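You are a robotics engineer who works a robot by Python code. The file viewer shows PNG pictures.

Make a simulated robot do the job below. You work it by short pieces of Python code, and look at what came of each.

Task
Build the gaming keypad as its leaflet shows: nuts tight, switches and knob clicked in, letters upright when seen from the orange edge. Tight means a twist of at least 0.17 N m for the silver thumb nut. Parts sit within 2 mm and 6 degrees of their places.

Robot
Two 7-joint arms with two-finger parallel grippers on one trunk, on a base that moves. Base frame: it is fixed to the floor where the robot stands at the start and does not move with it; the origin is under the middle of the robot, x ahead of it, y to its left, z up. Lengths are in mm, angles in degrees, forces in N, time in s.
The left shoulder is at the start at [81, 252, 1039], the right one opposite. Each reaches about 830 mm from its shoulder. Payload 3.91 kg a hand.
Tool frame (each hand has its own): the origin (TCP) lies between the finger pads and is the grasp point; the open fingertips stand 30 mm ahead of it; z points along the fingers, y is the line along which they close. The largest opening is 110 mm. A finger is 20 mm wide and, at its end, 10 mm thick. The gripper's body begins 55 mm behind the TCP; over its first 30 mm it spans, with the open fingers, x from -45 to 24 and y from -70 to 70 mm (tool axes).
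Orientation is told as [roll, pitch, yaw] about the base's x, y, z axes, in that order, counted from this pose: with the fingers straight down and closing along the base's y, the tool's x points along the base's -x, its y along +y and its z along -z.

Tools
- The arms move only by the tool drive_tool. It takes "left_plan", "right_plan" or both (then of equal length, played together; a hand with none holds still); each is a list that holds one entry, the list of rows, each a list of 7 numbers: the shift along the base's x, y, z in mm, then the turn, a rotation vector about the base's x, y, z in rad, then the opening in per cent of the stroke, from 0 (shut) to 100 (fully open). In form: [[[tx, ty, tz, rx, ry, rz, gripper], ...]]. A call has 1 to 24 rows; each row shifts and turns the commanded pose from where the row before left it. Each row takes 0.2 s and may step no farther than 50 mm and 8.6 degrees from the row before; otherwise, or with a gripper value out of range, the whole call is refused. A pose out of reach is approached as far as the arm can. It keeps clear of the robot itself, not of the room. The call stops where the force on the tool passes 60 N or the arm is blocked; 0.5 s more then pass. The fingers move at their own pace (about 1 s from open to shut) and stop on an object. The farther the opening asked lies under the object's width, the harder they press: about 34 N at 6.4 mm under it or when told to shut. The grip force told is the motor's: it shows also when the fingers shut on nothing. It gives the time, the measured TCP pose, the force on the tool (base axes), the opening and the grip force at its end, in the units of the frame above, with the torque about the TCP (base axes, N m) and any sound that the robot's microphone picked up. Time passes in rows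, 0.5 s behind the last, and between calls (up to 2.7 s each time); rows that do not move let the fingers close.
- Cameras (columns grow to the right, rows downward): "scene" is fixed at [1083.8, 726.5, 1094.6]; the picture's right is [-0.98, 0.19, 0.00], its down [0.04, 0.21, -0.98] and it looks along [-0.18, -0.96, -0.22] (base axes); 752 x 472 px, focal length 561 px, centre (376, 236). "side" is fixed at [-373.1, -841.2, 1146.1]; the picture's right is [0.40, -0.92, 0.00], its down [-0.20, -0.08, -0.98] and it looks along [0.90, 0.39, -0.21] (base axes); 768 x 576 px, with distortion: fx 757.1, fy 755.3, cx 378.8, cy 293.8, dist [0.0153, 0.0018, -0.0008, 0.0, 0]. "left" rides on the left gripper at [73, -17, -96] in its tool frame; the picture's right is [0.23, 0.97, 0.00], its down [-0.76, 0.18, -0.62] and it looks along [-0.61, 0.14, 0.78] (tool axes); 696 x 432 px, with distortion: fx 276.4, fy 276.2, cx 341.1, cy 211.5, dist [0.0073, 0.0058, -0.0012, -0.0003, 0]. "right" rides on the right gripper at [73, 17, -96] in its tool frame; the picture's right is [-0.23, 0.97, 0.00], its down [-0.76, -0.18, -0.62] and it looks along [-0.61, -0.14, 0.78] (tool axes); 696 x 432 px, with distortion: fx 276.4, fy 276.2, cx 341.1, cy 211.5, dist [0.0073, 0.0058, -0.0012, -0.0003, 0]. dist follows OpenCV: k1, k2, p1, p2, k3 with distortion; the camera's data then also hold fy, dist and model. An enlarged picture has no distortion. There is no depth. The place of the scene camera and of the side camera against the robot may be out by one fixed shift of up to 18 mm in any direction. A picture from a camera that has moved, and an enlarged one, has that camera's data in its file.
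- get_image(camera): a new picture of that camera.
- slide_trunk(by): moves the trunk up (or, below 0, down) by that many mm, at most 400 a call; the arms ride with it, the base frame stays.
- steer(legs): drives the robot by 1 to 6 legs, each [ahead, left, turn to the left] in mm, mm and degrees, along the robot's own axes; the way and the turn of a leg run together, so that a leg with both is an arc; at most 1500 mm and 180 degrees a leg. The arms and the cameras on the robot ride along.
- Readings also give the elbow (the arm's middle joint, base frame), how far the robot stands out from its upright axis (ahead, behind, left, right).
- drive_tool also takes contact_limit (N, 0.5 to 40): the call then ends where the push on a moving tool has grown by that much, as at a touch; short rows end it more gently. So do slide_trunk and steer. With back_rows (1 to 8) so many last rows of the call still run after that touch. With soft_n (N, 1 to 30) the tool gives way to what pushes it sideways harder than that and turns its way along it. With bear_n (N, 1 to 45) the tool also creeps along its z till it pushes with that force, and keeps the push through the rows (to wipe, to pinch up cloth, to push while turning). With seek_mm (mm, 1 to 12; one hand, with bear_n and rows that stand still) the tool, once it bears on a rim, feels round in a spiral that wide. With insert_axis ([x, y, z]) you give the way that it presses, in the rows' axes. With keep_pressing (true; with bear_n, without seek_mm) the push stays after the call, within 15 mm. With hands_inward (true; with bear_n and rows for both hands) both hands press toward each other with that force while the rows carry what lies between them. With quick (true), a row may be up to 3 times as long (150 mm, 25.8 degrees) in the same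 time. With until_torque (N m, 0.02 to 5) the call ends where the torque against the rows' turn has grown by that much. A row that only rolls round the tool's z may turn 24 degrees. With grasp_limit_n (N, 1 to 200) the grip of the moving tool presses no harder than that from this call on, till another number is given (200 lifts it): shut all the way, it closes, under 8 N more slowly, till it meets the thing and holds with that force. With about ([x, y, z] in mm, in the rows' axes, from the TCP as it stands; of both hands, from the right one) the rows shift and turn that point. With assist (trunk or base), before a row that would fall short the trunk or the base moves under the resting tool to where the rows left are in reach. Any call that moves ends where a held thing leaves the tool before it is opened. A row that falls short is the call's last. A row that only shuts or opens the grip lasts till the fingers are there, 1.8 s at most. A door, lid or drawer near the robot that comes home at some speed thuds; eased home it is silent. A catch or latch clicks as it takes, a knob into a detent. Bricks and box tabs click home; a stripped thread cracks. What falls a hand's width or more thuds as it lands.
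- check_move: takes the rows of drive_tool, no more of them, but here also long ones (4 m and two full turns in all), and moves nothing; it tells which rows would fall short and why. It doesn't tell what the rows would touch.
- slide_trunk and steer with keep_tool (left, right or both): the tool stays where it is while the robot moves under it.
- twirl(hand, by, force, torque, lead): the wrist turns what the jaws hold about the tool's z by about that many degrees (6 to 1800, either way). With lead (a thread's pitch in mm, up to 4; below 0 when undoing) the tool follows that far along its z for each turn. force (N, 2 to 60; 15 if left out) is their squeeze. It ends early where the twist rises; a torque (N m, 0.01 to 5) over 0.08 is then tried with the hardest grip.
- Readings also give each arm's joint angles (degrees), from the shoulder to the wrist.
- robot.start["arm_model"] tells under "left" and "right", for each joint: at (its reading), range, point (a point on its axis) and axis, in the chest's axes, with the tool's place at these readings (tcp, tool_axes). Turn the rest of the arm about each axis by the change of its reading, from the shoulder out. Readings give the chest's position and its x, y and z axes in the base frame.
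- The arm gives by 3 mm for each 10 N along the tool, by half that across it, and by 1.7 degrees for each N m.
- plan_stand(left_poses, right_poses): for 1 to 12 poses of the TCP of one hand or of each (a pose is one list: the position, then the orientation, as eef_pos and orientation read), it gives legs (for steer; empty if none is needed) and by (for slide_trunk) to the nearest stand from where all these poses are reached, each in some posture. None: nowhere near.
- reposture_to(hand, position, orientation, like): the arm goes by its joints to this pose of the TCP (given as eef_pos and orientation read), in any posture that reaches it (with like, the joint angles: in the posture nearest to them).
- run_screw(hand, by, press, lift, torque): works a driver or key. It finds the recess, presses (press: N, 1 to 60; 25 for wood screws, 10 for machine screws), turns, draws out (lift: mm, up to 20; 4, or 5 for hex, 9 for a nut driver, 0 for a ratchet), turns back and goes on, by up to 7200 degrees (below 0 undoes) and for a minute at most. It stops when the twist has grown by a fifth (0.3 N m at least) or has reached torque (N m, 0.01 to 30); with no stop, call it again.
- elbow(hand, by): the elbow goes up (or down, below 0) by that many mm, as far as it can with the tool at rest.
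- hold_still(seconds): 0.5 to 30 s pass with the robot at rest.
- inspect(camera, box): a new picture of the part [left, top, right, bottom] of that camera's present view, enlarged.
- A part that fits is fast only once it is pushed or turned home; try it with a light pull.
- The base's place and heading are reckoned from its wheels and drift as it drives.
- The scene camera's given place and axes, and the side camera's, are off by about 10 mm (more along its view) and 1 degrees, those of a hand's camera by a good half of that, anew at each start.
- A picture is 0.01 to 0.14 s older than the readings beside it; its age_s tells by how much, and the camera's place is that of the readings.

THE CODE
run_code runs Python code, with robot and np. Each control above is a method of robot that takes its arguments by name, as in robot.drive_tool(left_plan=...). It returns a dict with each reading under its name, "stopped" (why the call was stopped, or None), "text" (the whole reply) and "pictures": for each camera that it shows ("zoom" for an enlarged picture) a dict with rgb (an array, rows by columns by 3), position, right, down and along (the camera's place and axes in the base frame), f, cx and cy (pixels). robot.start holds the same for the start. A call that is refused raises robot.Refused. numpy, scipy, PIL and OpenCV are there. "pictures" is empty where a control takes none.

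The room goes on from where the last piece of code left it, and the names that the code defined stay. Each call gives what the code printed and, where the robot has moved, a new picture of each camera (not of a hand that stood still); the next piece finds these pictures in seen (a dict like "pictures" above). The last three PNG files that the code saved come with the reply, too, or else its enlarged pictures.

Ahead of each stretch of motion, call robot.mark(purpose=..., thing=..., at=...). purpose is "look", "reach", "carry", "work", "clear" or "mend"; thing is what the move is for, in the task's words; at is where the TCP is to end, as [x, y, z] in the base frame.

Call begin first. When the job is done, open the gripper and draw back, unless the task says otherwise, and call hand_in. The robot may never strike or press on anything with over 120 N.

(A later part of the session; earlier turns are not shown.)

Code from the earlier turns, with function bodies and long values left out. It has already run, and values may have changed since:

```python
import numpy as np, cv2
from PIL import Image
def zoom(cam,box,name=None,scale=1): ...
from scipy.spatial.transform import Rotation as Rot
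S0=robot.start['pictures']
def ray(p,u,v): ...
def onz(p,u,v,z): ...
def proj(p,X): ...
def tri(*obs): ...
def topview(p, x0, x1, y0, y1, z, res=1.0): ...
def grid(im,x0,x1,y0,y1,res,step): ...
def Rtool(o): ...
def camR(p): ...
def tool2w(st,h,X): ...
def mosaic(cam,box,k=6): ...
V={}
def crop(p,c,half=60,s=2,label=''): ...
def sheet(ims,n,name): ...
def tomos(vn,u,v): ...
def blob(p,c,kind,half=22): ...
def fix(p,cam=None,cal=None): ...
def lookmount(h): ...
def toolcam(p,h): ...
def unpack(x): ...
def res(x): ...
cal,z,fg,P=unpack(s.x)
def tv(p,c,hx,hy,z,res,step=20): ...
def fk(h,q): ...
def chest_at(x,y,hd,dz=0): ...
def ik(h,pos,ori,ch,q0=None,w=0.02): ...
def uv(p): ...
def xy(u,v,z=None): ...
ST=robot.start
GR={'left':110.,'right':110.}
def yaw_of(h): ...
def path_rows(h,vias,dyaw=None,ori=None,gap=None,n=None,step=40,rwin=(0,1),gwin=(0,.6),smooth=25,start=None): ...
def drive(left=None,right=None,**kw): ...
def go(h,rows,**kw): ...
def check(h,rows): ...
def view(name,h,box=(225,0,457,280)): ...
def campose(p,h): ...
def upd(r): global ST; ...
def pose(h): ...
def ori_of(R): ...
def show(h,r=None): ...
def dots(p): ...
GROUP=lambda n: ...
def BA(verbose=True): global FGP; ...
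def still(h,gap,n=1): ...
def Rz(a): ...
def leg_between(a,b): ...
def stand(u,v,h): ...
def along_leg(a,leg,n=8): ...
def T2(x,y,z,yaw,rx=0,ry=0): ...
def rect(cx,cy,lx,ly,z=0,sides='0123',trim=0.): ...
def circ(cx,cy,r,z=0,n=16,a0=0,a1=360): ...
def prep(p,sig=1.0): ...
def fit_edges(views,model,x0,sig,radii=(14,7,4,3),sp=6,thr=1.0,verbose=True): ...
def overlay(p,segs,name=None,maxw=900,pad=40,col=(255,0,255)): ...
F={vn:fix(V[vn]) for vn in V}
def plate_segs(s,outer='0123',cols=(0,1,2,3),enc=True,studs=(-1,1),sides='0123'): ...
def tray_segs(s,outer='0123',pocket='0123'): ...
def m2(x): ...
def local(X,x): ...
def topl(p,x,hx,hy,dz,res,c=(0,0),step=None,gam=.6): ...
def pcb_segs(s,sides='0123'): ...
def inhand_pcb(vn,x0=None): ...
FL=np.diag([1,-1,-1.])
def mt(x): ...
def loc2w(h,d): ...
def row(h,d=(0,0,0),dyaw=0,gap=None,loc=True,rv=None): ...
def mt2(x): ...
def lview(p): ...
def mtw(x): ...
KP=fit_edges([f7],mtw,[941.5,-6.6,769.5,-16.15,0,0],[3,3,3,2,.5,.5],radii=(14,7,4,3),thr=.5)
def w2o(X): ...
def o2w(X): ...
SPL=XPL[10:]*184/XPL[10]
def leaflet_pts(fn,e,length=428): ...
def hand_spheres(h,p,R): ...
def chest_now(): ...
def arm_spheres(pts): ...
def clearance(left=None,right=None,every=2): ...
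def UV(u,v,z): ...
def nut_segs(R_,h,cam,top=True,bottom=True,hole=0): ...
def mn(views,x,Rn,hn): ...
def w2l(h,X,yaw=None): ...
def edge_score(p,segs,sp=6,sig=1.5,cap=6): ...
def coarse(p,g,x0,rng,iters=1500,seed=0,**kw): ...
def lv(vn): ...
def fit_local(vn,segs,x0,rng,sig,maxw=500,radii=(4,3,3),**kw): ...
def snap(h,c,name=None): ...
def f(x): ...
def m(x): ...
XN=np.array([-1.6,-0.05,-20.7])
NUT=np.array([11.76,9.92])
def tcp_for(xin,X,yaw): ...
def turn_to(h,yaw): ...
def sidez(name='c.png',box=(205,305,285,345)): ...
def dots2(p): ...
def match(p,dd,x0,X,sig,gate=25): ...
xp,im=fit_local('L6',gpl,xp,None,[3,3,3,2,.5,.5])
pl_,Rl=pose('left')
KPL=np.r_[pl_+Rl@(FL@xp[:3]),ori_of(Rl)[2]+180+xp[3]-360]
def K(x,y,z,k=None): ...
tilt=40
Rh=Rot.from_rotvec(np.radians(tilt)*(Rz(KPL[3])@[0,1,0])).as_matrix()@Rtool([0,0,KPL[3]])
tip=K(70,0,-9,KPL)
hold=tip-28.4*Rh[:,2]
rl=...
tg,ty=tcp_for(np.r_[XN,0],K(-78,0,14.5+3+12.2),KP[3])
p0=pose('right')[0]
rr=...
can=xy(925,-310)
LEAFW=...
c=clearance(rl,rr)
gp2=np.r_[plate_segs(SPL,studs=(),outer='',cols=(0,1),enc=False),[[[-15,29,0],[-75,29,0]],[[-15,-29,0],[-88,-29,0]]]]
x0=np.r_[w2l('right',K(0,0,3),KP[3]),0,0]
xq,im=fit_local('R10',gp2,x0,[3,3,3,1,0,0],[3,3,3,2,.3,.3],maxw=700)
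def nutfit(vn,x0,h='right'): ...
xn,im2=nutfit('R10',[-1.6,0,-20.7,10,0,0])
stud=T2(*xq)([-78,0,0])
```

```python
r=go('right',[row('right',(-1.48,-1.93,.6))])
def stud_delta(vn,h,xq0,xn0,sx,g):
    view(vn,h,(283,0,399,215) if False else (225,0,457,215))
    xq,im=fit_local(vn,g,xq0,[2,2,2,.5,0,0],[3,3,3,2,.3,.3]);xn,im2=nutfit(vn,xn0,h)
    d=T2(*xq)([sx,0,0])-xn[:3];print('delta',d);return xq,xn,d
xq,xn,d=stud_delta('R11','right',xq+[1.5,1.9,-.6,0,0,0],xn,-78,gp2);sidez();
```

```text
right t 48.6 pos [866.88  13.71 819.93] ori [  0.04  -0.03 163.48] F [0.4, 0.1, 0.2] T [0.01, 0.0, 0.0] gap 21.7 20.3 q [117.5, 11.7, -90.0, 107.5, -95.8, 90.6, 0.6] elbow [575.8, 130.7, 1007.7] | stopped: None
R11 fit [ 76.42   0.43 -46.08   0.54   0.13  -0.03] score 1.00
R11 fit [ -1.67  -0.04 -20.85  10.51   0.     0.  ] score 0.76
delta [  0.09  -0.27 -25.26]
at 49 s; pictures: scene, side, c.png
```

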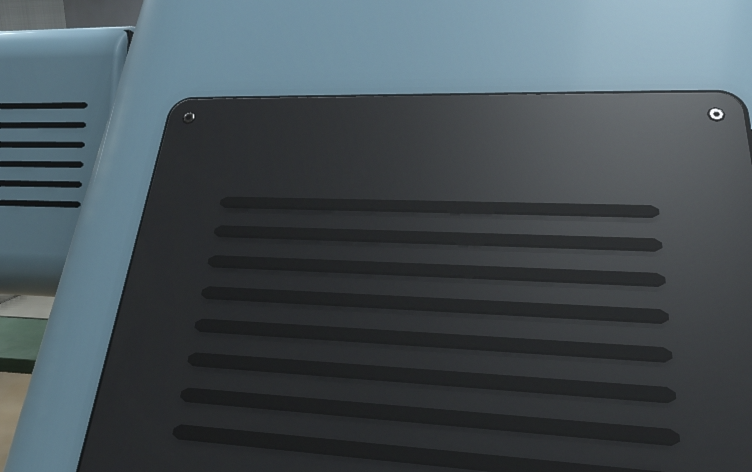

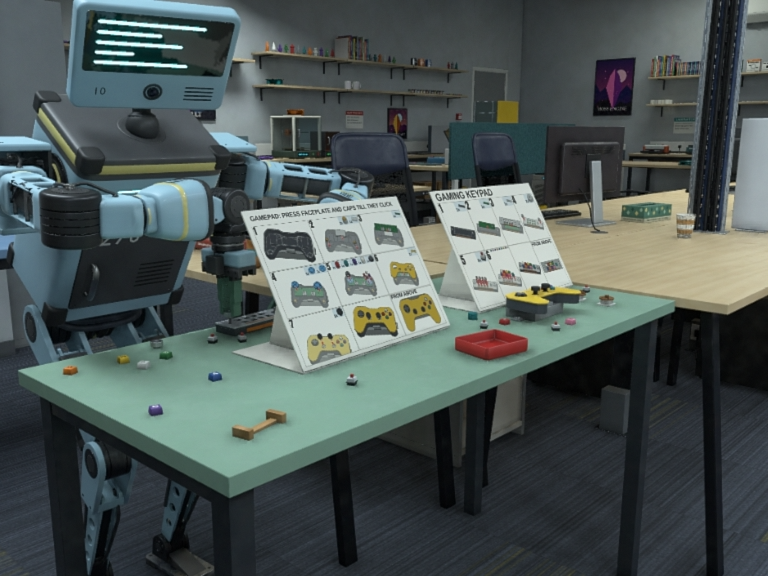

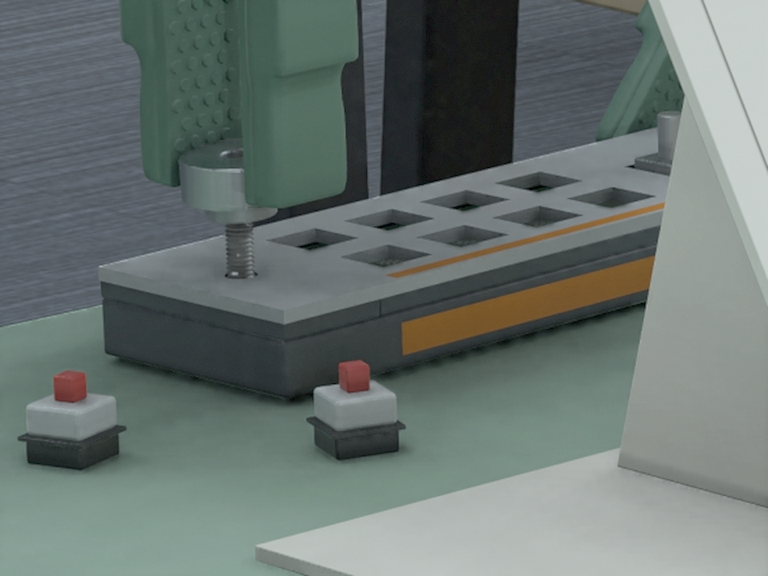

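```python
rows=[row('right',(.09,-.3,-.5))]+[row('right',(0,0,-1.5))]*8
r=go('right',rows,contact_limit=4)
xq,xn,d=stud_delta('R12','right',xq+[0,.3,819.3-pose('right')[0][2],0,0,0],xn,-78,gp2);sidez();
```

```text
STOPPED stopped in row 4 (right hand): the force on the tool changed by as much as was asked; the commanded pose now lies on the row's line, as far along as the tool got
right t 49.9 pos [866.6   13.68 817.11] ori [ -0.08  -0.07 163.6 ] F [-0.1, 0.5, 0.9] T [0.05, 0.01, 0.01] gap 21.7 19.7 q [117.3, 11.7, -90.2, 107.3, -96.0, 90.5, 0.4] elbow [579.1, 129.7, 1006.6] | stopped: stopped in row 4 (right hand): the force on the tool changed by as much as was asked; the commanded pose now lies on the row's line, as far along as the tool got
R12 fit [ 76.52   0.96 -44.35   0.53   0.09  -0.06] score 1.00
R12 fit [ -1.68  -0.03 -20.86  10.57   0.     0.  ] score 0.76
delta [  0.2    0.27 -23.57]
at 50 s; pictures: scene, side, c.png
```

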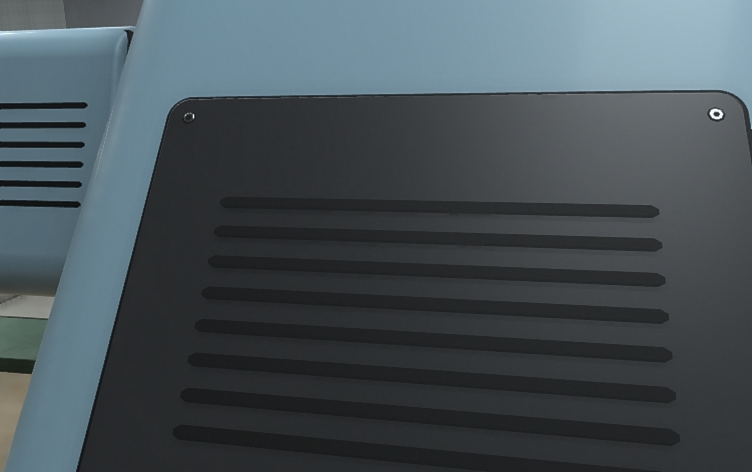

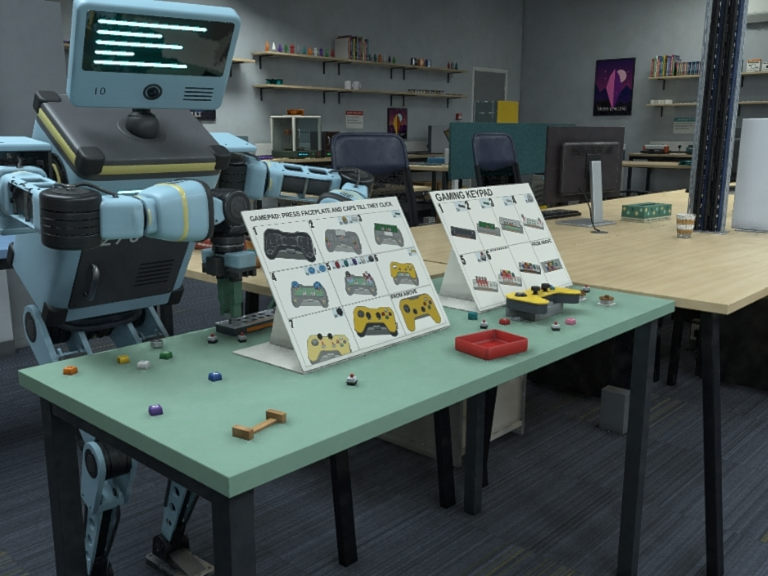

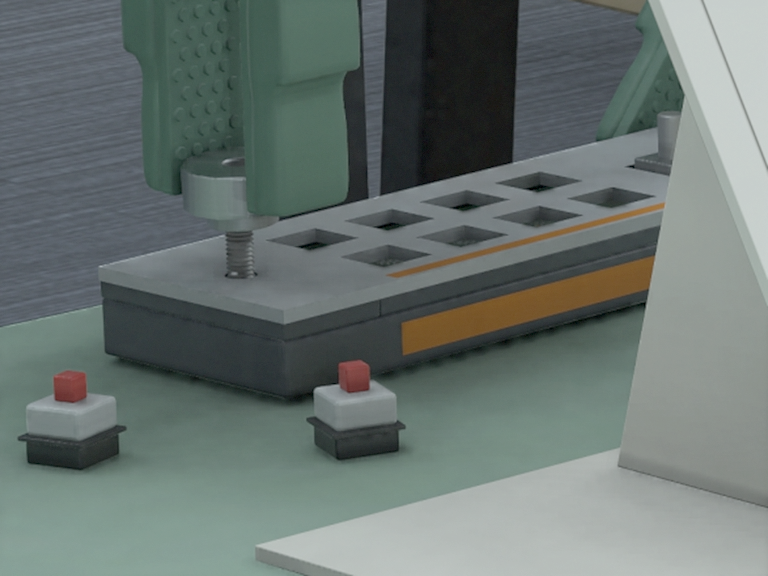

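```python
ab=loc2w('right',[xn[0],xn[1],xn[2]-8])
rows=[row('right',(0,0,0),-8.4) for _ in range(18)]
clearance(right=[list(r_) for r_ in rows])
robot.mark(purpose='work',thing='silver thumb nut',at=list(map(float,pose('right')[0])))
r=go('right',rows,about=list(map(float,ab)),bear_n=4,until_torque=0.12);print(r['text'])
zs=sidez()
```

```text
clearance {'left': (85, 0, 0), 'right': (63, 10, 15), 'between': (35, 0)} q end {'left': [107.0, 70.0, -95.0, 130.0, -87.0, 42.0, -33.0], 'right': [111.0, 11.0, -84.0, 108.0, -101.0, 97.0, 151.0]}
right t 54.0 pos [863.41  12.48 809.87] ori [-0.11  0.05 12.48] F [2.4, 0.6, 2.1] T [-0.06, -0.15, 0.04] gap 21.7 19.8 q [108.1, 11.8, -82.2, 107.5, -103.0, 98.6, 149.6] elbow [582.4, 134.0, 956.7] | stopped: None
time_s: 54.0
left_eef_pos: [1022.4, -31.0, 784.8]
left_orientation: [0.0, 39.8, -15.8]
left_force: [-1.9, -0.2, 0.3]
left_ft_torque: [-0.01, 0.13, 0.09]
left_finger_gap: 58.0
left_grip_force: 20.3
left_joint angles: [107.5, 69.7, -95.2, 130.3, -87.3, 42.5, -32.1]
left_elbow: [1435.4, -4.7, 1000.5]
right_eef_pos: [862.4, 12.8, 809.6]
right_orientation: [-0.1, 0.0, 12.5]
right_force: [2.4, 0.6, 2.1]
right_ft_torque: [-0.06, -0.15, 0.04]
right_finger_gap: 21.7
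right_grip_force: 19.8
right_joint angles: [108.1, 11.8, -82.2, 107.5, -103.0, 98.6, 149.6]
right_elbow: [582.4, 134.0, 956.7]
right joints allow a turn about the tool's z of: [30.0, -320.0]
trunk travel left (down, up): [-305.0, 209.0]
robot x, y, heading: [998.2, 400.0, -111.6]
stands out: [480.0, 315.0, 621.0, 349.0]
chest position: [976.9, 342.1, 1053.9]
chest axes: [[-0.3081, -0.7765, -0.5496], [0.9295, -0.3688, 0.0], [-0.2027, -0.5109, 0.8354]]
at 54 s; pictures: scene, right, side, c.png
```

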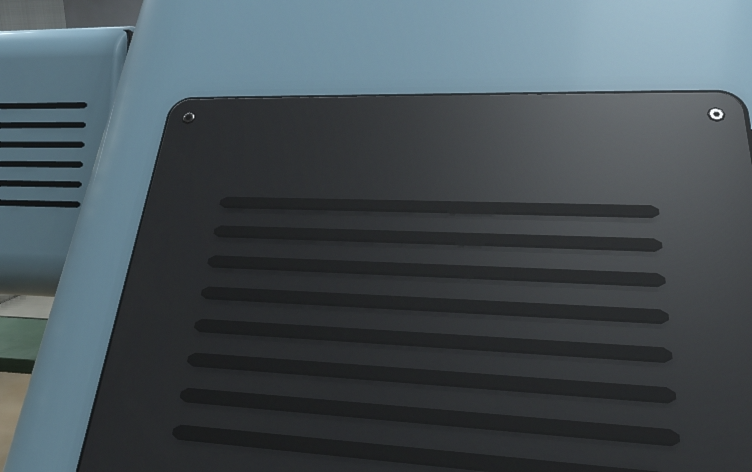

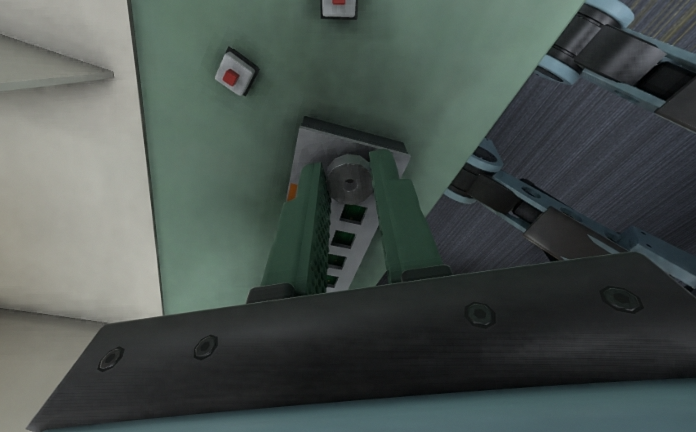

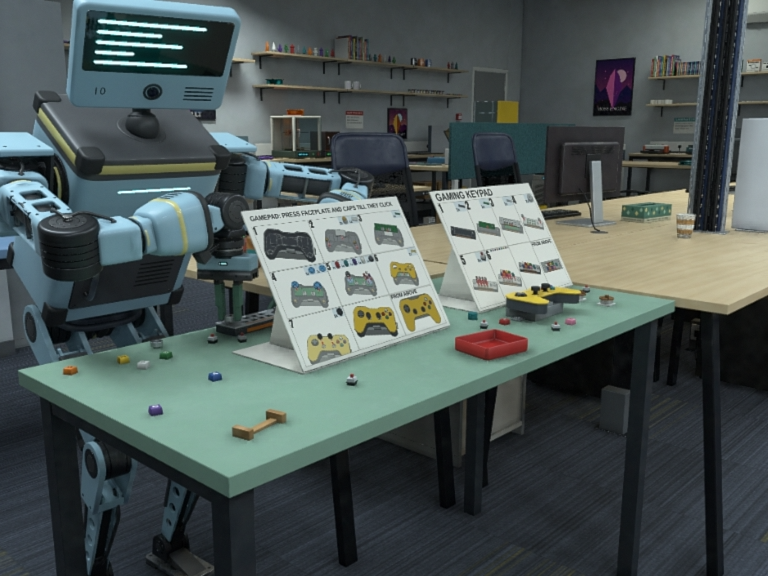

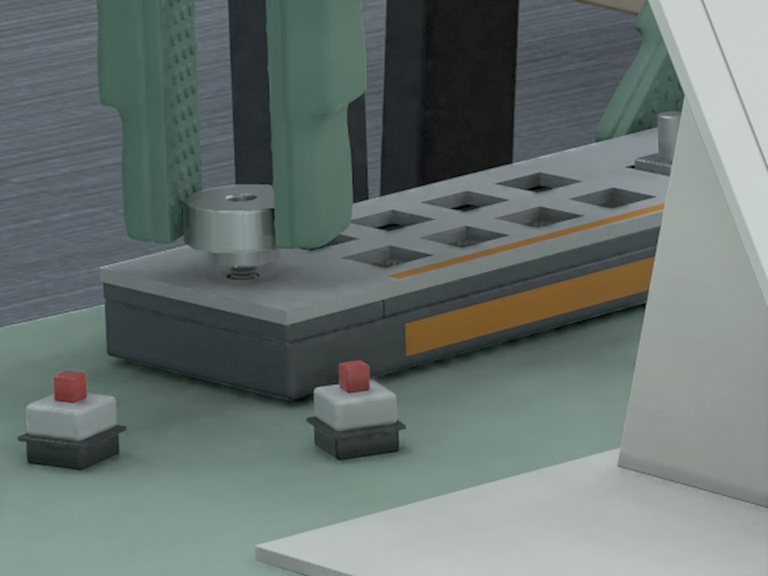

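```python
d=loc2w('right',[-1.68,-.03,0])+[.3,.1,0]
r=go('right',[row('right',gap=30),row('right',d,gap=30,loc=False)])
r=upd(robot.twirl(hand='right',by=1800,force=15,torque=0.22,lead=1.25));print(r['text']);GR['right']=ST['right_finger_gap']
zs=sidez()
```

```text
right t 54.9 pos [863.95  12.69 807.11] ori [-0.14  0.03 12.36] F [-0.5, -0.2, -0.1] T [-0.02, 0.0, -0.04] gap 29.7 0.1 q [107.9, 11.6, -82.5, 107.3, -103.3, 98.5, 149.6] elbow [582.1, 133.1, 960.3] | stopped: None
time_s: 117.8
left_eef_pos: [1022.6, -31.1, 784.9]
left_orientation: [0.0, 39.7, -16.1]
left_force: [-0.1, 0.0, -0.2]
left_mean force: [-0.01, -0.5, 0.17]
left_ft_torque: [-0.09, -0.09, 0.26]
left_finger_gap: 58.0
left_grip_force: 20.2
left_joint angles: [107.6, 69.7, -95.2, 130.3, -87.0, 42.7, -32.3]
left_elbow: [1435.6, -5.4, 1001.7]
right_eef_pos: [864.7, 12.6, 803.0]
right_orientation: [0.2, 0.0, 11.7]
right_force: [-0.2, 0.7, 0.3]
right_mean force: [0.09, -0.08, 0.01]
right_ft_torque: [-0.03, -0.03, 0.0]
right_finger_gap: 34.8
right_grip_force: 0.1
right_joint angles: [95.2, 8.4, -70.2, 107.0, -113.6, 111.2, 145.8]
right_elbow: [606.4, 150.4, 896.7]
trunk travel left (down, up): [-305.0, 209.0]
robot x, y, heading: [998.2, 400.0, -111.6]
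stands out: [470.0, 315.0, 621.0, 339.0]
chest position: [976.8, 341.9, 1053.4]
chest axes: [[-0.308, -0.7762, -0.5502], [0.9295, -0.3689, 0.0], [-0.2029, -0.5114, 0.8351]]
fingers rolled: 1080.0
strokes: 7
at 118 s; pictures: scene, right, side, c.png
```

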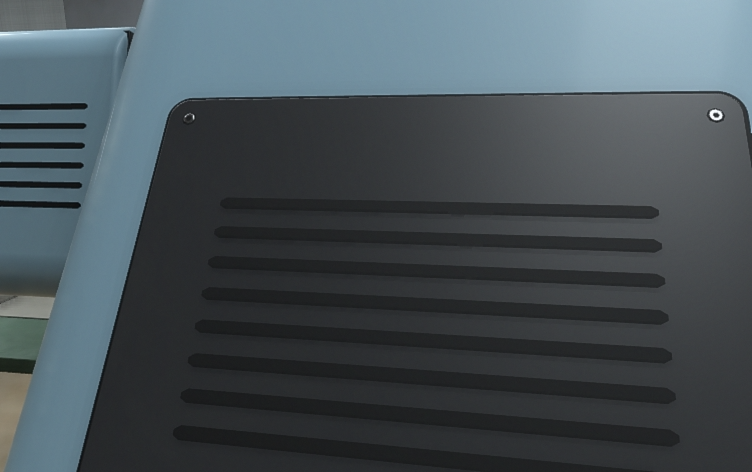

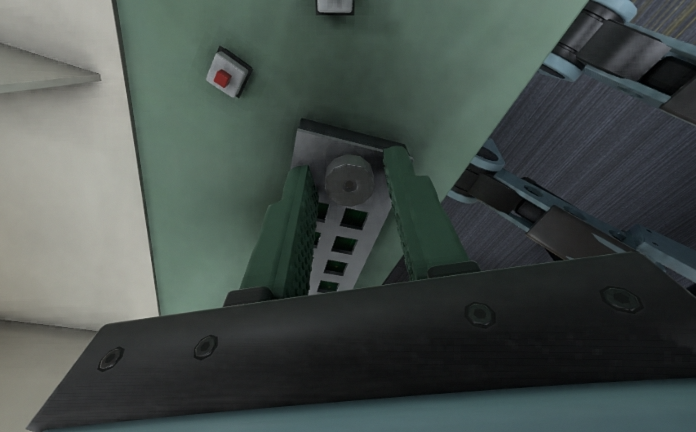

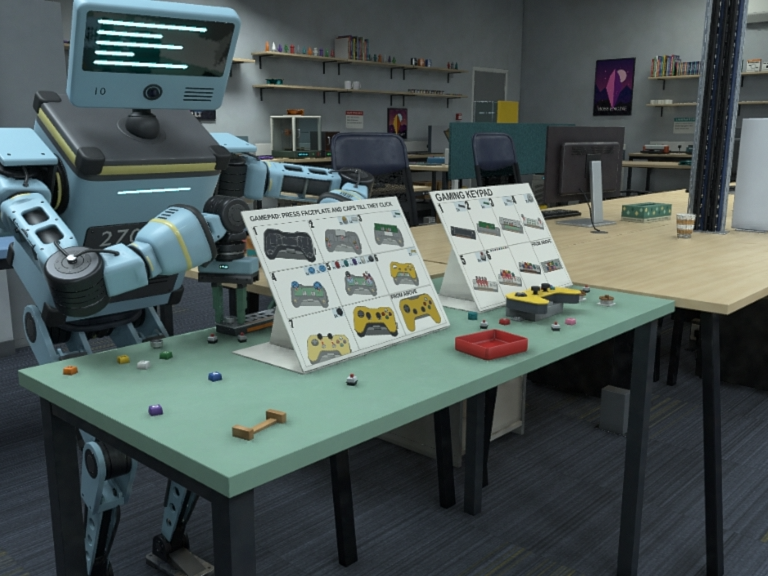

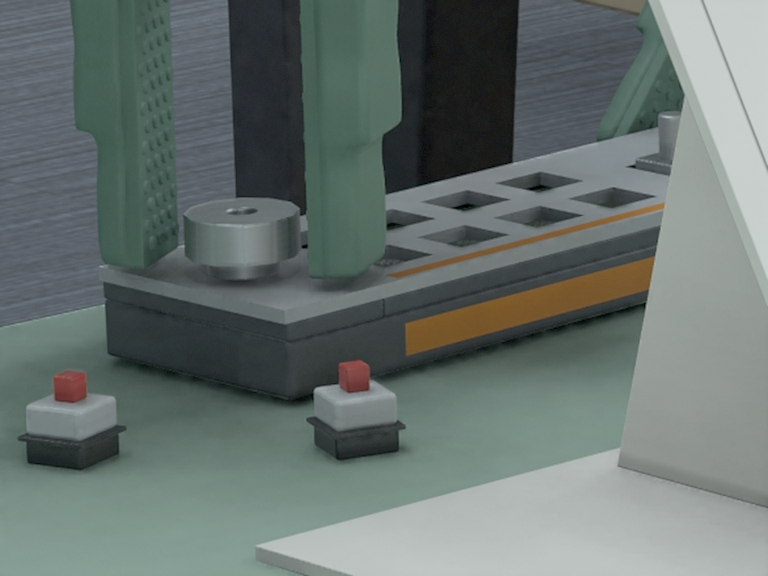

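```python
print(r['stopped'],[k for k in r.keys()])
view('R13','right',(283,100,399,290))
gp3=np.r_[rect(-48,-11.5,13.86,13.86,0,'0123',.7),rect(-26,-11.5,13.86,13.86,0,'03',.7)]
gp3=np.r_[rect(-47.86,11.5,13.86,13.86,0,'0123',.7),rect(-25.9,11.5,13.86,13.86,0,'0123',.7),rect(-3.94,11.5,13.86,13.86,0,'0123',.7),rect(18,11.5,13.86,13.86,0,'0123',.7),[[[-92,-28,0],[-92,15,0]],[[-91,-29,0],[-80,-29,0]]]]
x0=np.r_[w2l('right',K(-1.5,-.5,3),KP[3]),0,0]
xq,im=fit_local('R13',gp3,x0,[3,3,3,2,0,0],[3,3,3,2,.3,.3],maxw=700);st_=T2(*xq)([-78,0,0]);print(st_)
g=np.r_[nut_segs(*NUT,np.array([73,-17,120.])),circ(0,0,3.43,0,12)]
xn2,im2=fit_local('R13',g,[st_[0],st_[1],st_[2]+13,0,0,0],[.6,.6,2,15,0,0],[.4,.4,2,5,0,0],sp=3,thr=.4);print('nut top over plate',xn2[2]-st_[2])
sheet([im,im2],2,'a.png');sidez('c.png',(215,320,245,342));
```

```text
None ['stopped', 'text', 'time_s', 'left_eef_pos', 'left_orientation', 'left_force', 'left_mean force', 'left_ft_torque', 'left_finger_gap', 'left_grip_force', 'left_joint angles', 'left_elbow', 'right_eef_pos', 'right_orientation', 'right_force', 'right_mean force', 'right_ft_torque', 'right_finger_gap', 'right_grip_force', 'right_joint angles', 'right_elbow', 'trunk travel left (down, up)', 'robot x, y, heading', 'stands out', 'chest position', 'chest axes', 'fingers rolled', 'strokes', 'pictures']
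R13 fit [-68.48  35.85 -30.58 152.38  -0.17  -0.09] score 0.91
[  0.63  -0.31 -30.71]
R13 fit [  0.7   -0.11 -15.87   7.97   0.     0.  ] score 0.78
nut top over plate 14.842632490092953
at 118 s; pictures: a.png, c.png
```

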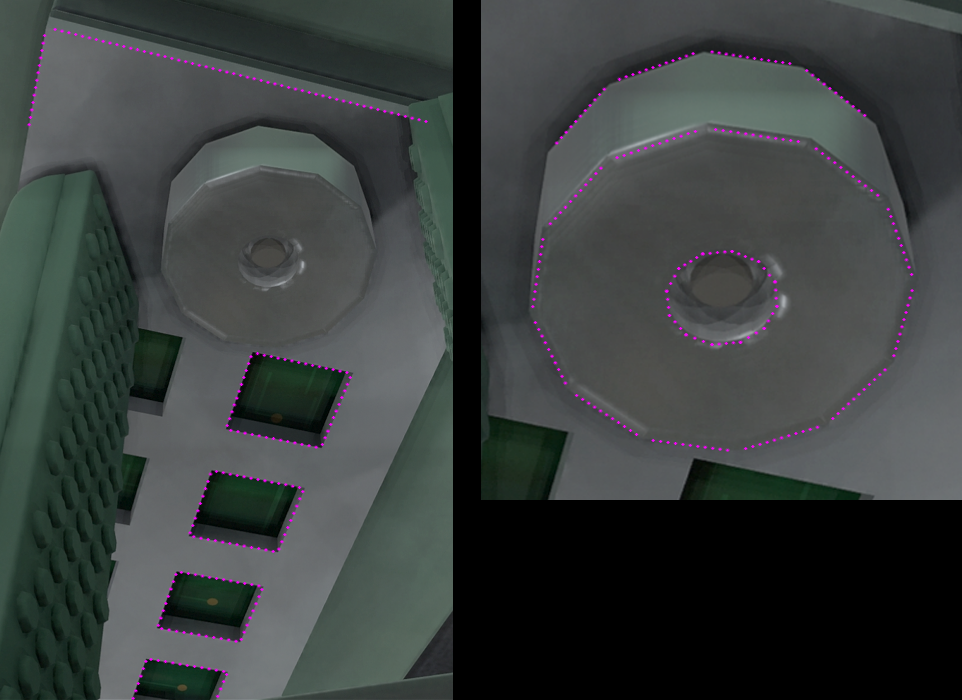

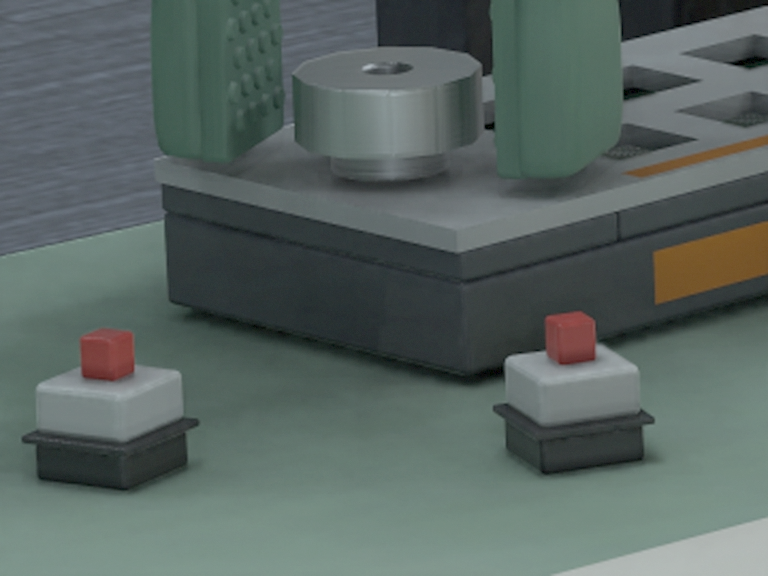

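```python
r=go('right',[row('right',(0.5,-.2,2.0))])
r=upd(robot.twirl(hand='right',by=720,force=15,torque=0.22,lead=1.0));print(r['text']);GR['right']=ST['right_finger_gap']
sidez('c.png',(215,320,245,342));
```

```text
right t 118.3 pos [864.28  13.32 806.01] ori [ 0.37  0.14 11.78] F [0.3, 0.4, -0.5] T [-0.04, 0.01, 0.0] gap 34.8 0.1 q [96.6, 8.9, -71.2, 107.2, -112.2, 110.3, 146.4] elbow [603.3, 147.3, 901.4] | stopped: None
time_s: 150.2
left_eef_pos: [1022.7, -30.9, 784.9]
left_orientation: [-0.1, 39.7, -16.1]
left_force: [0.4, -0.3, 0.5]
left_mean force: [0.49, -0.09, 0.39]
left_ft_torque: [0.12, 0.1, -0.21]
left_finger_gap: 58.0
left_grip_force: 20.5
left_joint angles: [107.6, 69.7, -95.2, 130.3, -86.9, 42.8, -32.5]
left_elbow: [1435.6, -5.4, 1001.7]
right_eef_pos: [864.0, 11.8, 804.0]
right_orientation: [0.3, -0.2, 26.2]
right_force: [0.1, -0.4, -0.4]
right_mean force: [0.04, 0.25, 0.15]
right_ft_torque: [0.0, 0.01, -0.04]
right_finger_gap: 34.2
right_grip_force: 0.1
right_joint angles: [97.4, 9.2, -72.1, 107.2, -111.5, 109.2, 132.5]
right_elbow: [598.3, 143.9, 905.5]
trunk travel left (down, up): [-304.0, 210.0]
robot x, y, heading: [998.2, 400.0, -111.6]
stands out: [475.0, 315.0, 621.0, 342.0]
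chest position: [976.2, 340.8, 1053.5]
chest axes: [[-0.308, -0.7761, -0.5503], [0.9295, -0.3689, 0.0], [-0.203, -0.5115, 0.835]]
fingers rolled: 340.0
strokes: 4
stopped: the twist at the wrist rose to the torque asked for
at 150 s; pictures: scene, right, side, c.png
```

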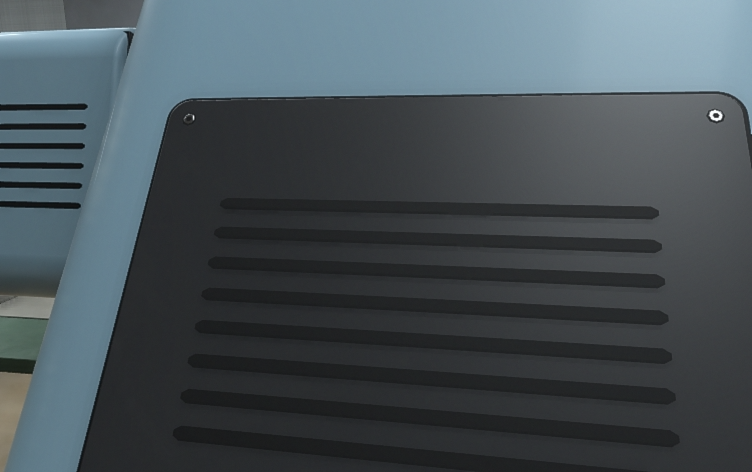

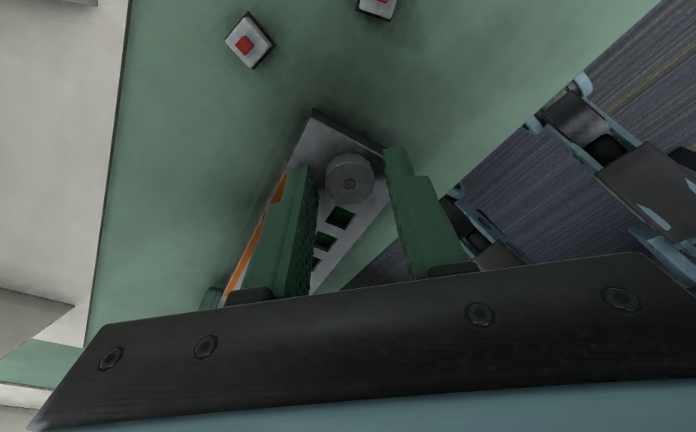

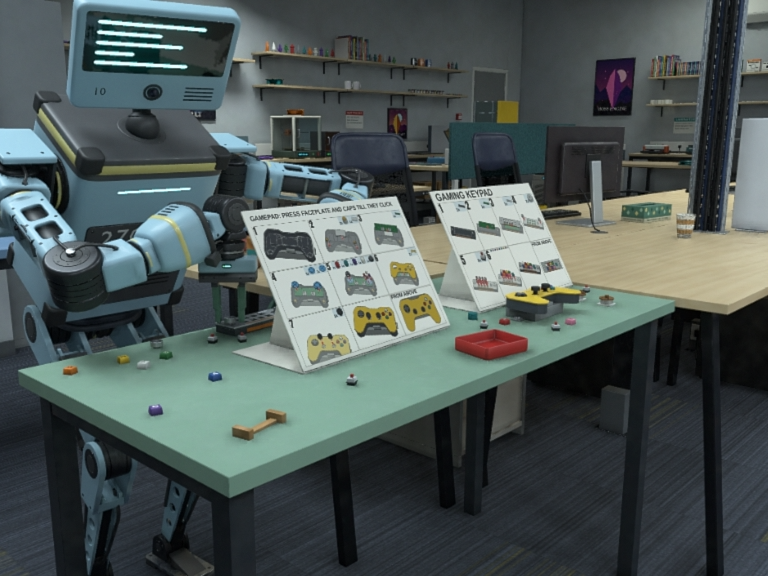

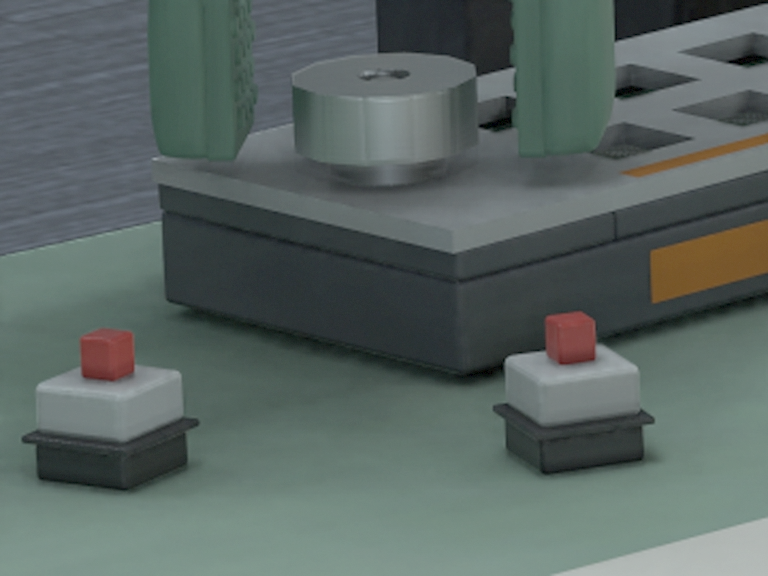

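```python
z=snap('right',(247,42),'R14');V['sd3']=mosaic('side',[190,290,318,386])
F.update({k:fix(V[k]) for k in('R14','sd3')})
def sw_segs(cam,s,parts='bfhs'):
    """switch, origin at the stem top's centre. s: stem w,h; housing w,h; flange w,h; body w,h"""
    sw,sh,hw,hh,fw,fh,bw,bh=s
    boxes={'s':(sw,0,-sh),'h':(hw,-sh,-sh-hh),'f':(fw,-sh-hh,-sh-hh-fh),'b':(bw,-sh-hh-fh,-sh-hh-fh-bh)}
    return box_edges([boxes[k] for k in 'shfb'],cam,[k in parts for k in 'shfb'])
def box_edges(boxes,cam,use,n=4,occ=()):
    B=[(np.array([-w/2,-w/2,z1]),np.array([w/2,w/2,z0])) for w,z0,z1 in boxes];out=[]
    for (w,z0,z1),u in zip(boxes,use):
        if not u: continue
        E=rect(0,0,w,w,z0,'0123',.5)+rect(0,0,w,w,z1,'0123',.5)
        if z0-z1>2: E+=[[np.array([a*w/2,b*w/2,z0-.5]),np.array([a*w/2,b*w/2,z1+.5])] for a in(-1,1) for b in(-1,1)]
        for a,b in E:
            k=max(1,int(np.linalg.norm(b-a)/3.2))
            for i in range(k): out.append([a+(b-a)*i/k,a+(b-a)*(i+1)/k])
    out=np.array(out)
    if cam is None: return out
    return out,visible(out,cam,B+list(occ))
def visible(segs,cam,B):
    ok=np.ones(len(segs),bool)
    for t_ in(.1,.9):
        p=segs[:,0]*(1-t_)+segs[:,1]*t_;d=cam-p;d=np.where(abs(d)<1e-9,1e-9,d)
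        for lo,hi in B:
            a=(lo+.03-p)/d;b=(hi-.03-p)/d;t0=np.minimum(a,b).max(1);t1=np.maximum(a,b).min(1);ok&=~((t1>np.maximum(t0,0))&(t0<1))
    return ok
SW=np.array([4.4,4.6,13,5.3,16.2,.9,13.5,4.6])
ims=[topl(F[v],[*P[n][:2],769.3,0],14,14,0,.07,step=5) for v,n in(('sc0','s1'),('sc0','s2'))]+[topl(F['R14'],[*w2o(P['s2'])[:2],764.7,0],14,14,0,.07,step=5)]
Image.fromarray(np.hstack(ims)).save('a.png');Image.fromarray((255*(z['rgb']/255)**.6).astype(np.uint8)).save('b.png')
sheet([crop(V[v],proj(F[v],P[n]-[0,0,6])[0],50,4) for v,n in(('sc0','s1'),('sc0','s2'),('sd0','s1'),('sd0','s4'))],4,'c.png')
```

```text
at 150 s; pictures: a.png, b.png, c.png
```

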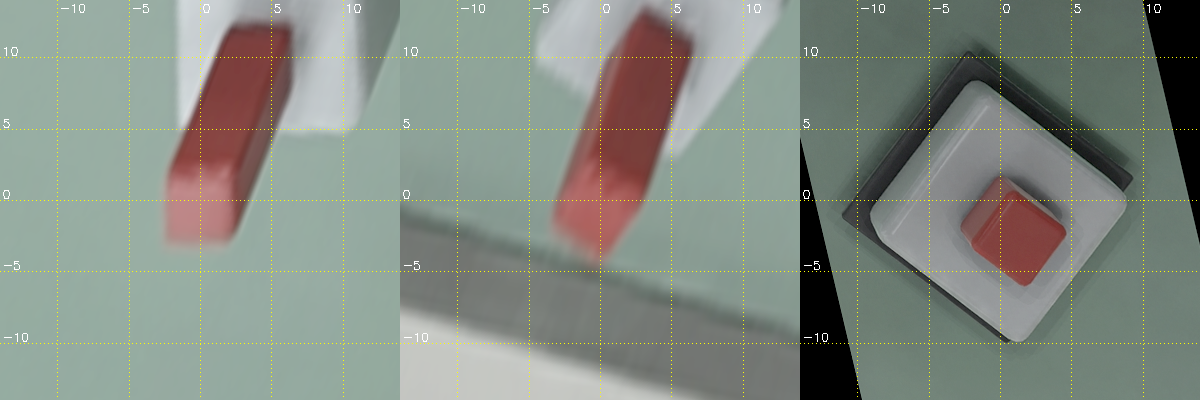

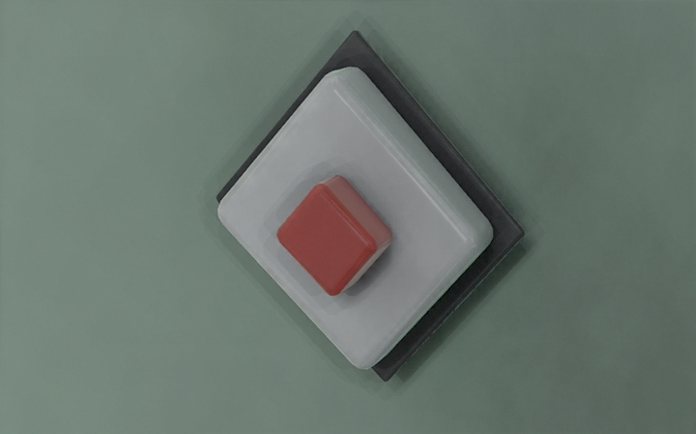

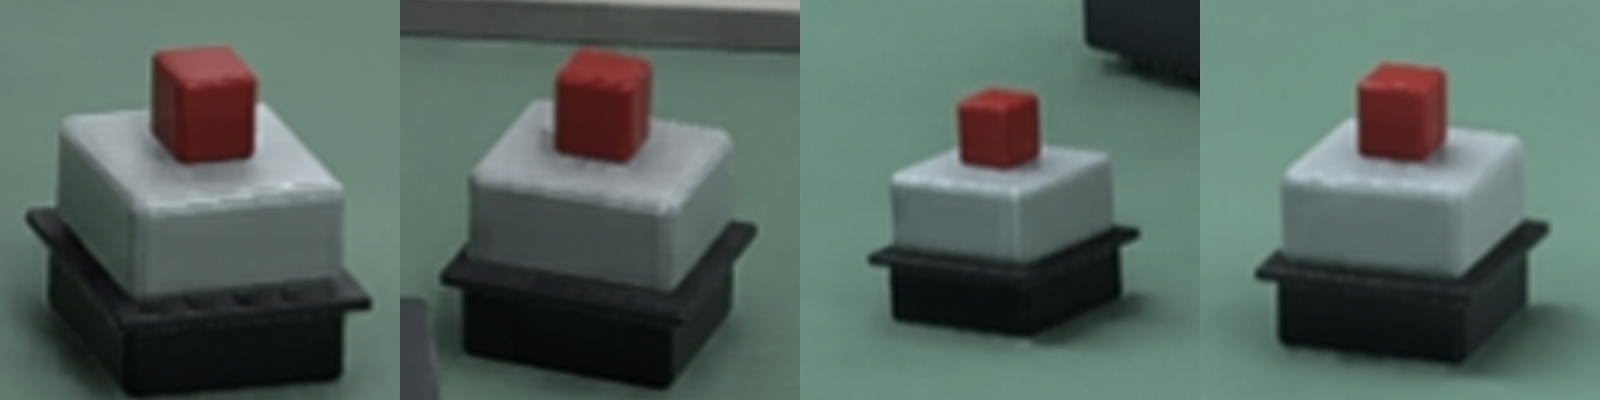

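```python
SW=np.array([5,5.2,13,5.6,15.8,.8,13.2,5])
items=[('sc0','s1',0),('sd0','s1',0),('sc0','s2',1),('sd0','s2',1)]
base=[np.r_[P['s1'][:2],769.6,0],np.r_[P['s2'][:2],769.6,-36]]
masks=[sw_segs(local(F[v]['position'],base[i]),SW)[1] for v,n,i in items]
b14=np.r_[w2o(P['s2'])[:2]+[0,-1],769.6,-37.5];m14=sw_segs(local(F['R14']['position'],b14),SW)[1]
b14=coarse(F['R14'],sw_segs(None,SW)[m14],np.r_[b14,0,0],[3,3,0,4,0,0])[0][:4]
def m(x):
    g=sw_segs(None,x[:8]);ps=[np.r_[x[9:11],x[8],x[11]],np.r_[x[12:14],x[8],x[14]]]
    return [T2(*ps[i])(g[k]) for (v,n,i),k in zip(items,masks)]+[T2(*x[15:19])(g[m14])]
def sw_segs(cam,s,parts='bfhs'):
    sw,sh,hw,hh,fw,fh,bw,bh=s
    boxes=[(sw,0,-sh),(hw,-sh,-sh-hh),(fw,-sh-hh,-sh-hh-fh),(bw,-sh-hh-fh,-sh-hh-fh-bh)];out=[]
    for (w,z0,z1),k,nm in zip(boxes,(1,4,4,4),'shfb'):
        if nm not in parts: continue
        c={'s':.2,'h':.3,'f':0,'b':.15}[nm]
        E=rect(0,0,w-2*c,w-2*c,z0-c,'0123',.8)+rect(0,0,w,w,z1,'0123',.8)
        for a,b in E:
            for i in range(k): out.append([a+(b-a)*i/k,a+(b-a)*(i+1)/k])
        if nm!='f': out+=[[np.array([a*(w/2-c),b*(w/2-c),z0-1]),np.array([a*(w/2-c),b*(w/2-c),z1+.6])] for a in(-1,1) for b in(-1,1)]
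    out=np.array(out)
    if cam is None: return out
    B=[(np.array([-w/2+c,-w/2+c,z1]),np.array([w/2-c,w/2-c,z0-c])) for (w,z0,z1),c in zip(boxes,(.2,.3,0,.15))]
    return out,visible(out,cam,B)
masks=[sw_segs(local(F[v]['position'],base[i]),SW)[1] for v,n,i in items];m14=sw_segs(local(F['R14']['position'],b14),SW)[1]
x0=np.r_[SW,769.6,base[0][:2],0,base[1][:2],-36,b14]
vs=[F[v] for v,n,i in items]+[F['R14']]
x=fit_edges(vs,m,x0,[.5,.5,.5,.5,.5,.2,.5,.5,1,1,1,4,1,1,4,1,1,1,3],radii=(3,2,2,2),sp=3,thr=.5)
sheet([overlay(v,g,maxw=400,pad=12) for v,g in zip(vs,m(x))],3,'a.png');SW=x[:8]
```

```text
n [138, 125, 111, 108, 672] med|r| 0.42 
 x [  5.     5.21  12.94   5.92  15.83   0.13  13.57   6.32 769.59 804.59  12.73  -0.78 834.37 -35.14 -37.01 823.26 -40.83 767.67 -37.2 ] 
 sd [0.04 0.08 0.06 0.06 0.08 0.06 0.14 0.1  0.08 0.08 0.1  0.72 0.1  0.12 0.81 0.12 0.16 0.64 0.09]
at 150 s; pictures: a.png
```

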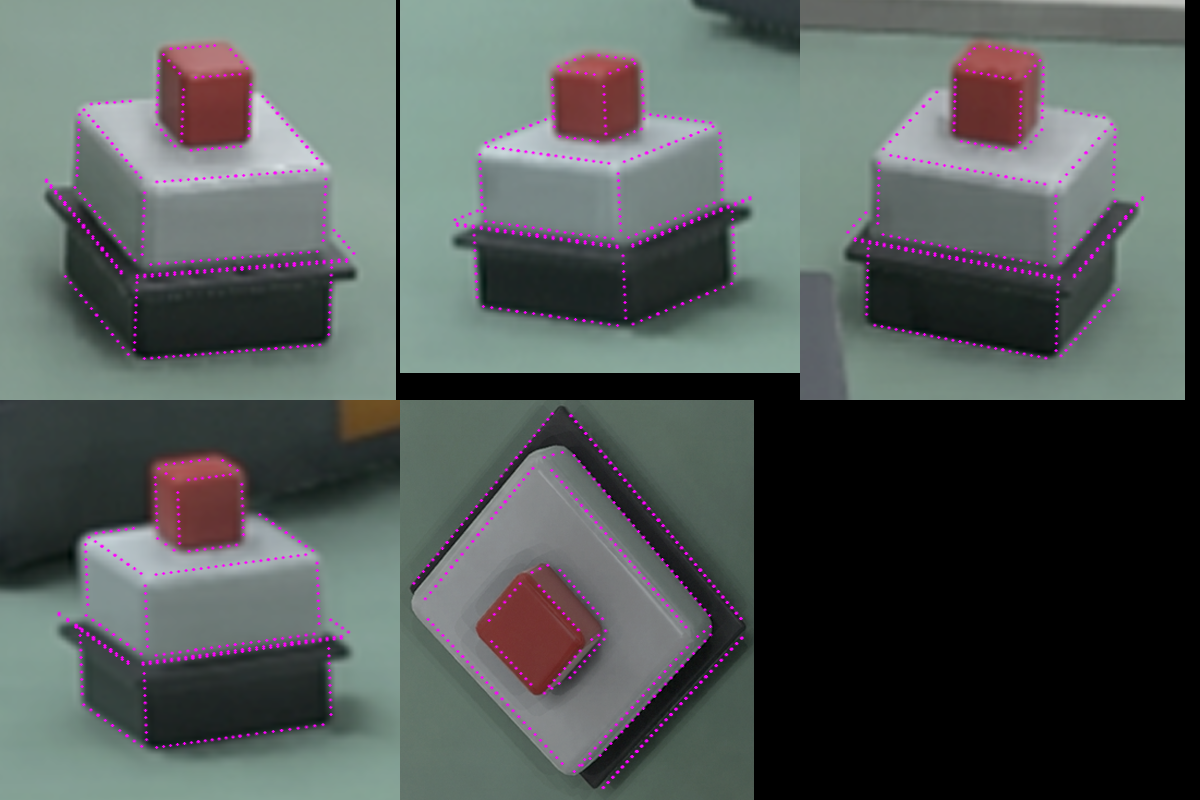

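```python
def hull_edges(pts,cam):
    d=pts.mean(0)-cam;d/=np.linalg.norm(d);a=np.cross(d,[.3,.2,1]);a/=np.linalg.norm(a);b=np.cross(d,a)
    q=pts-cam;q2=np.c_[q@a,q@b]/(q@d)[:,None]*1000
    idx=cv2.convexHull(q2.astype(np.float32),returnPoints=False).ravel();return [(idx[i],idx[(i+1)%len(idx)]) for i in range(len(idx))]
def frustum(wt,wb,z0,z1,r):
    return np.array([[a*(w/2-r),b*(w/2-r),z] for w,z in((wt,z0-r),(wb,z1+r)) for a in(-1,1) for b in(-1,1)])
def inside2d(X,pts,r,cam):
    d=pts.mean(0)-cam;D=np.linalg.norm(d);d/=D;a=np.cross(d,[.3,.2,1]);a/=np.linalg.norm(a);b=np.cross(d,a)
    f=lambda q:np.c_[(q-cam)@a,(q-cam)@b]/((q-cam)@d)[:,None]*D
    H=cv2.convexHull((f(pts)*100).astype(np.float32));return np.array([cv2.pointPolygonTest(H,(float(u*100),float(v*100)),True)/100>-r for u,v in f(X)])
class Sil:
    """silhouette edges of a stack of rounded solids (listed from the top), for a camera at cam (part frame)"""
    def __init__(s,parts,shape,cam,occ=(),k=4,margin=.25,use=None):
        s.parts,s.cam,s.k=parts,np.array(cam,float),k;P_=parts(shape);s.topo=[hull_edges(p,s.cam) for p,r in P_];s.mask=None
        g,own=s.raw(shape);ok=np.linalg.norm(g[:,1]-g[:,0],axis=1)>.25
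        for i,(p,r) in enumerate(P_):
            hid=inside2d(g[:,0],p,r+margin,s.cam)|inside2d(g[:,1],p,r+margin,s.cam);ok&=~(hid&(own>i))
        for p,r in occ: ok&=~(inside2d(g[:,0],p,r,s.cam)|inside2d(g[:,1],p,r,s.cam))
        if use is not None: ok&=np.isin(own,use)
        s.mask=ok;s.own=own[ok]
    def raw(s,shape):
        out=[];own=[]
        for i,((p,r),E) in enumerate(zip(s.parts(shape),s.topo)):
            c=p.mean(0)
            for a,b in E:
                A,B=p[a],p[b];n=np.cross(B-A,A-s.cam);n/=np.linalg.norm(n)+1e-12
                if n@(A-c)<0: n=-n
                for j in range(s.k): out.append([A+(B-A)*j/s.k+r*n,A+(B-A)*(j+1)/s.k+r*n]);own.append(i)
        return np.array(out),np.array(own)
    def __call__(s,shape): return s.raw(shape)[0][s.mask]
def sw_parts(s):
    sw,sh,hw,hh,fw,fh,bw,bh,rs,rh,rb=s
    return [(frustum(sw,sw,0,-sh,rs),rs),(frustum(hw,hw,-sh,-sh-hh,rh),rh),(frustum(fw,fw,-sh-hh,-sh-hh-fh,.1),.1),(frustum(bw,bw,-sh-hh-fh,-sh-hh-fh-bh,rb),rb)]
SW=np.array([5,5,13.2,6,15.8,.9,13.5,5.5,.5,.8,.5])
ps=[np.r_[804.59,12.73,769.6,-.8],np.r_[834.37,-35.14,769.6,-37],np.r_[823.26,-40.83,767.7,-37.2]]
V['sd3b']=dict(robot.inspect(camera='side',box=[190,290,318,386])['pictures']['zoom'],cam='side')
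items=[('sc0',0),('sd0',0),('sc0',1),('sd0',1),('R14',2)];vs=[F[v] for v,i in items]
sil=[Sil(sw_parts,SW,local(F[v]['position'],ps[i])) for v,i in items]
def m(x):
    p_=[np.r_[x[12:14],x[11],x[14]],np.r_[x[15:17],x[11],x[17]],x[18:22]]
    return [T2(*p_[i])(s_(x[:11])) for s_,(v,i) in zip(sil,items)]
x0=np.r_[SW,769.6,ps[0][[0,1,3]],ps[1][[0,1,3]],ps[2]]
x=fit_edges(vs,m,x0,[.3,.3,.3,.3,.3,.1,.3,.3,.2,.2,.2,1,1,1,4,1,1,4,1,1,1,3],radii=(3,2,2,2),sp=2,thr=.5)
sheet([overlay(v,g,maxw=400,pad=12) for v,g in zip(vs,m(x))],3,'a.png');SW=x[:11]
```

```text
n [187, 117, 170, 100, 826] med|r| 0.13 
 x [  4.96   5.47  13.25   6.28  15.47   0.82  13.4    5.42   0.6    0.95   0.54 769.69 804.45  12.57   0.33 834.43 -35.41 -35.64 823.03 -40.76 769.12 -37.45] 
 sd [0.04 0.09 0.06 0.07 0.06 0.06 0.14 0.08 0.1  0.07 0.19 0.08 0.05 0.09 0.79 0.07 0.1  0.83 0.09 0.13 0.49 0.06]
at 150 s; pictures: a.png
```

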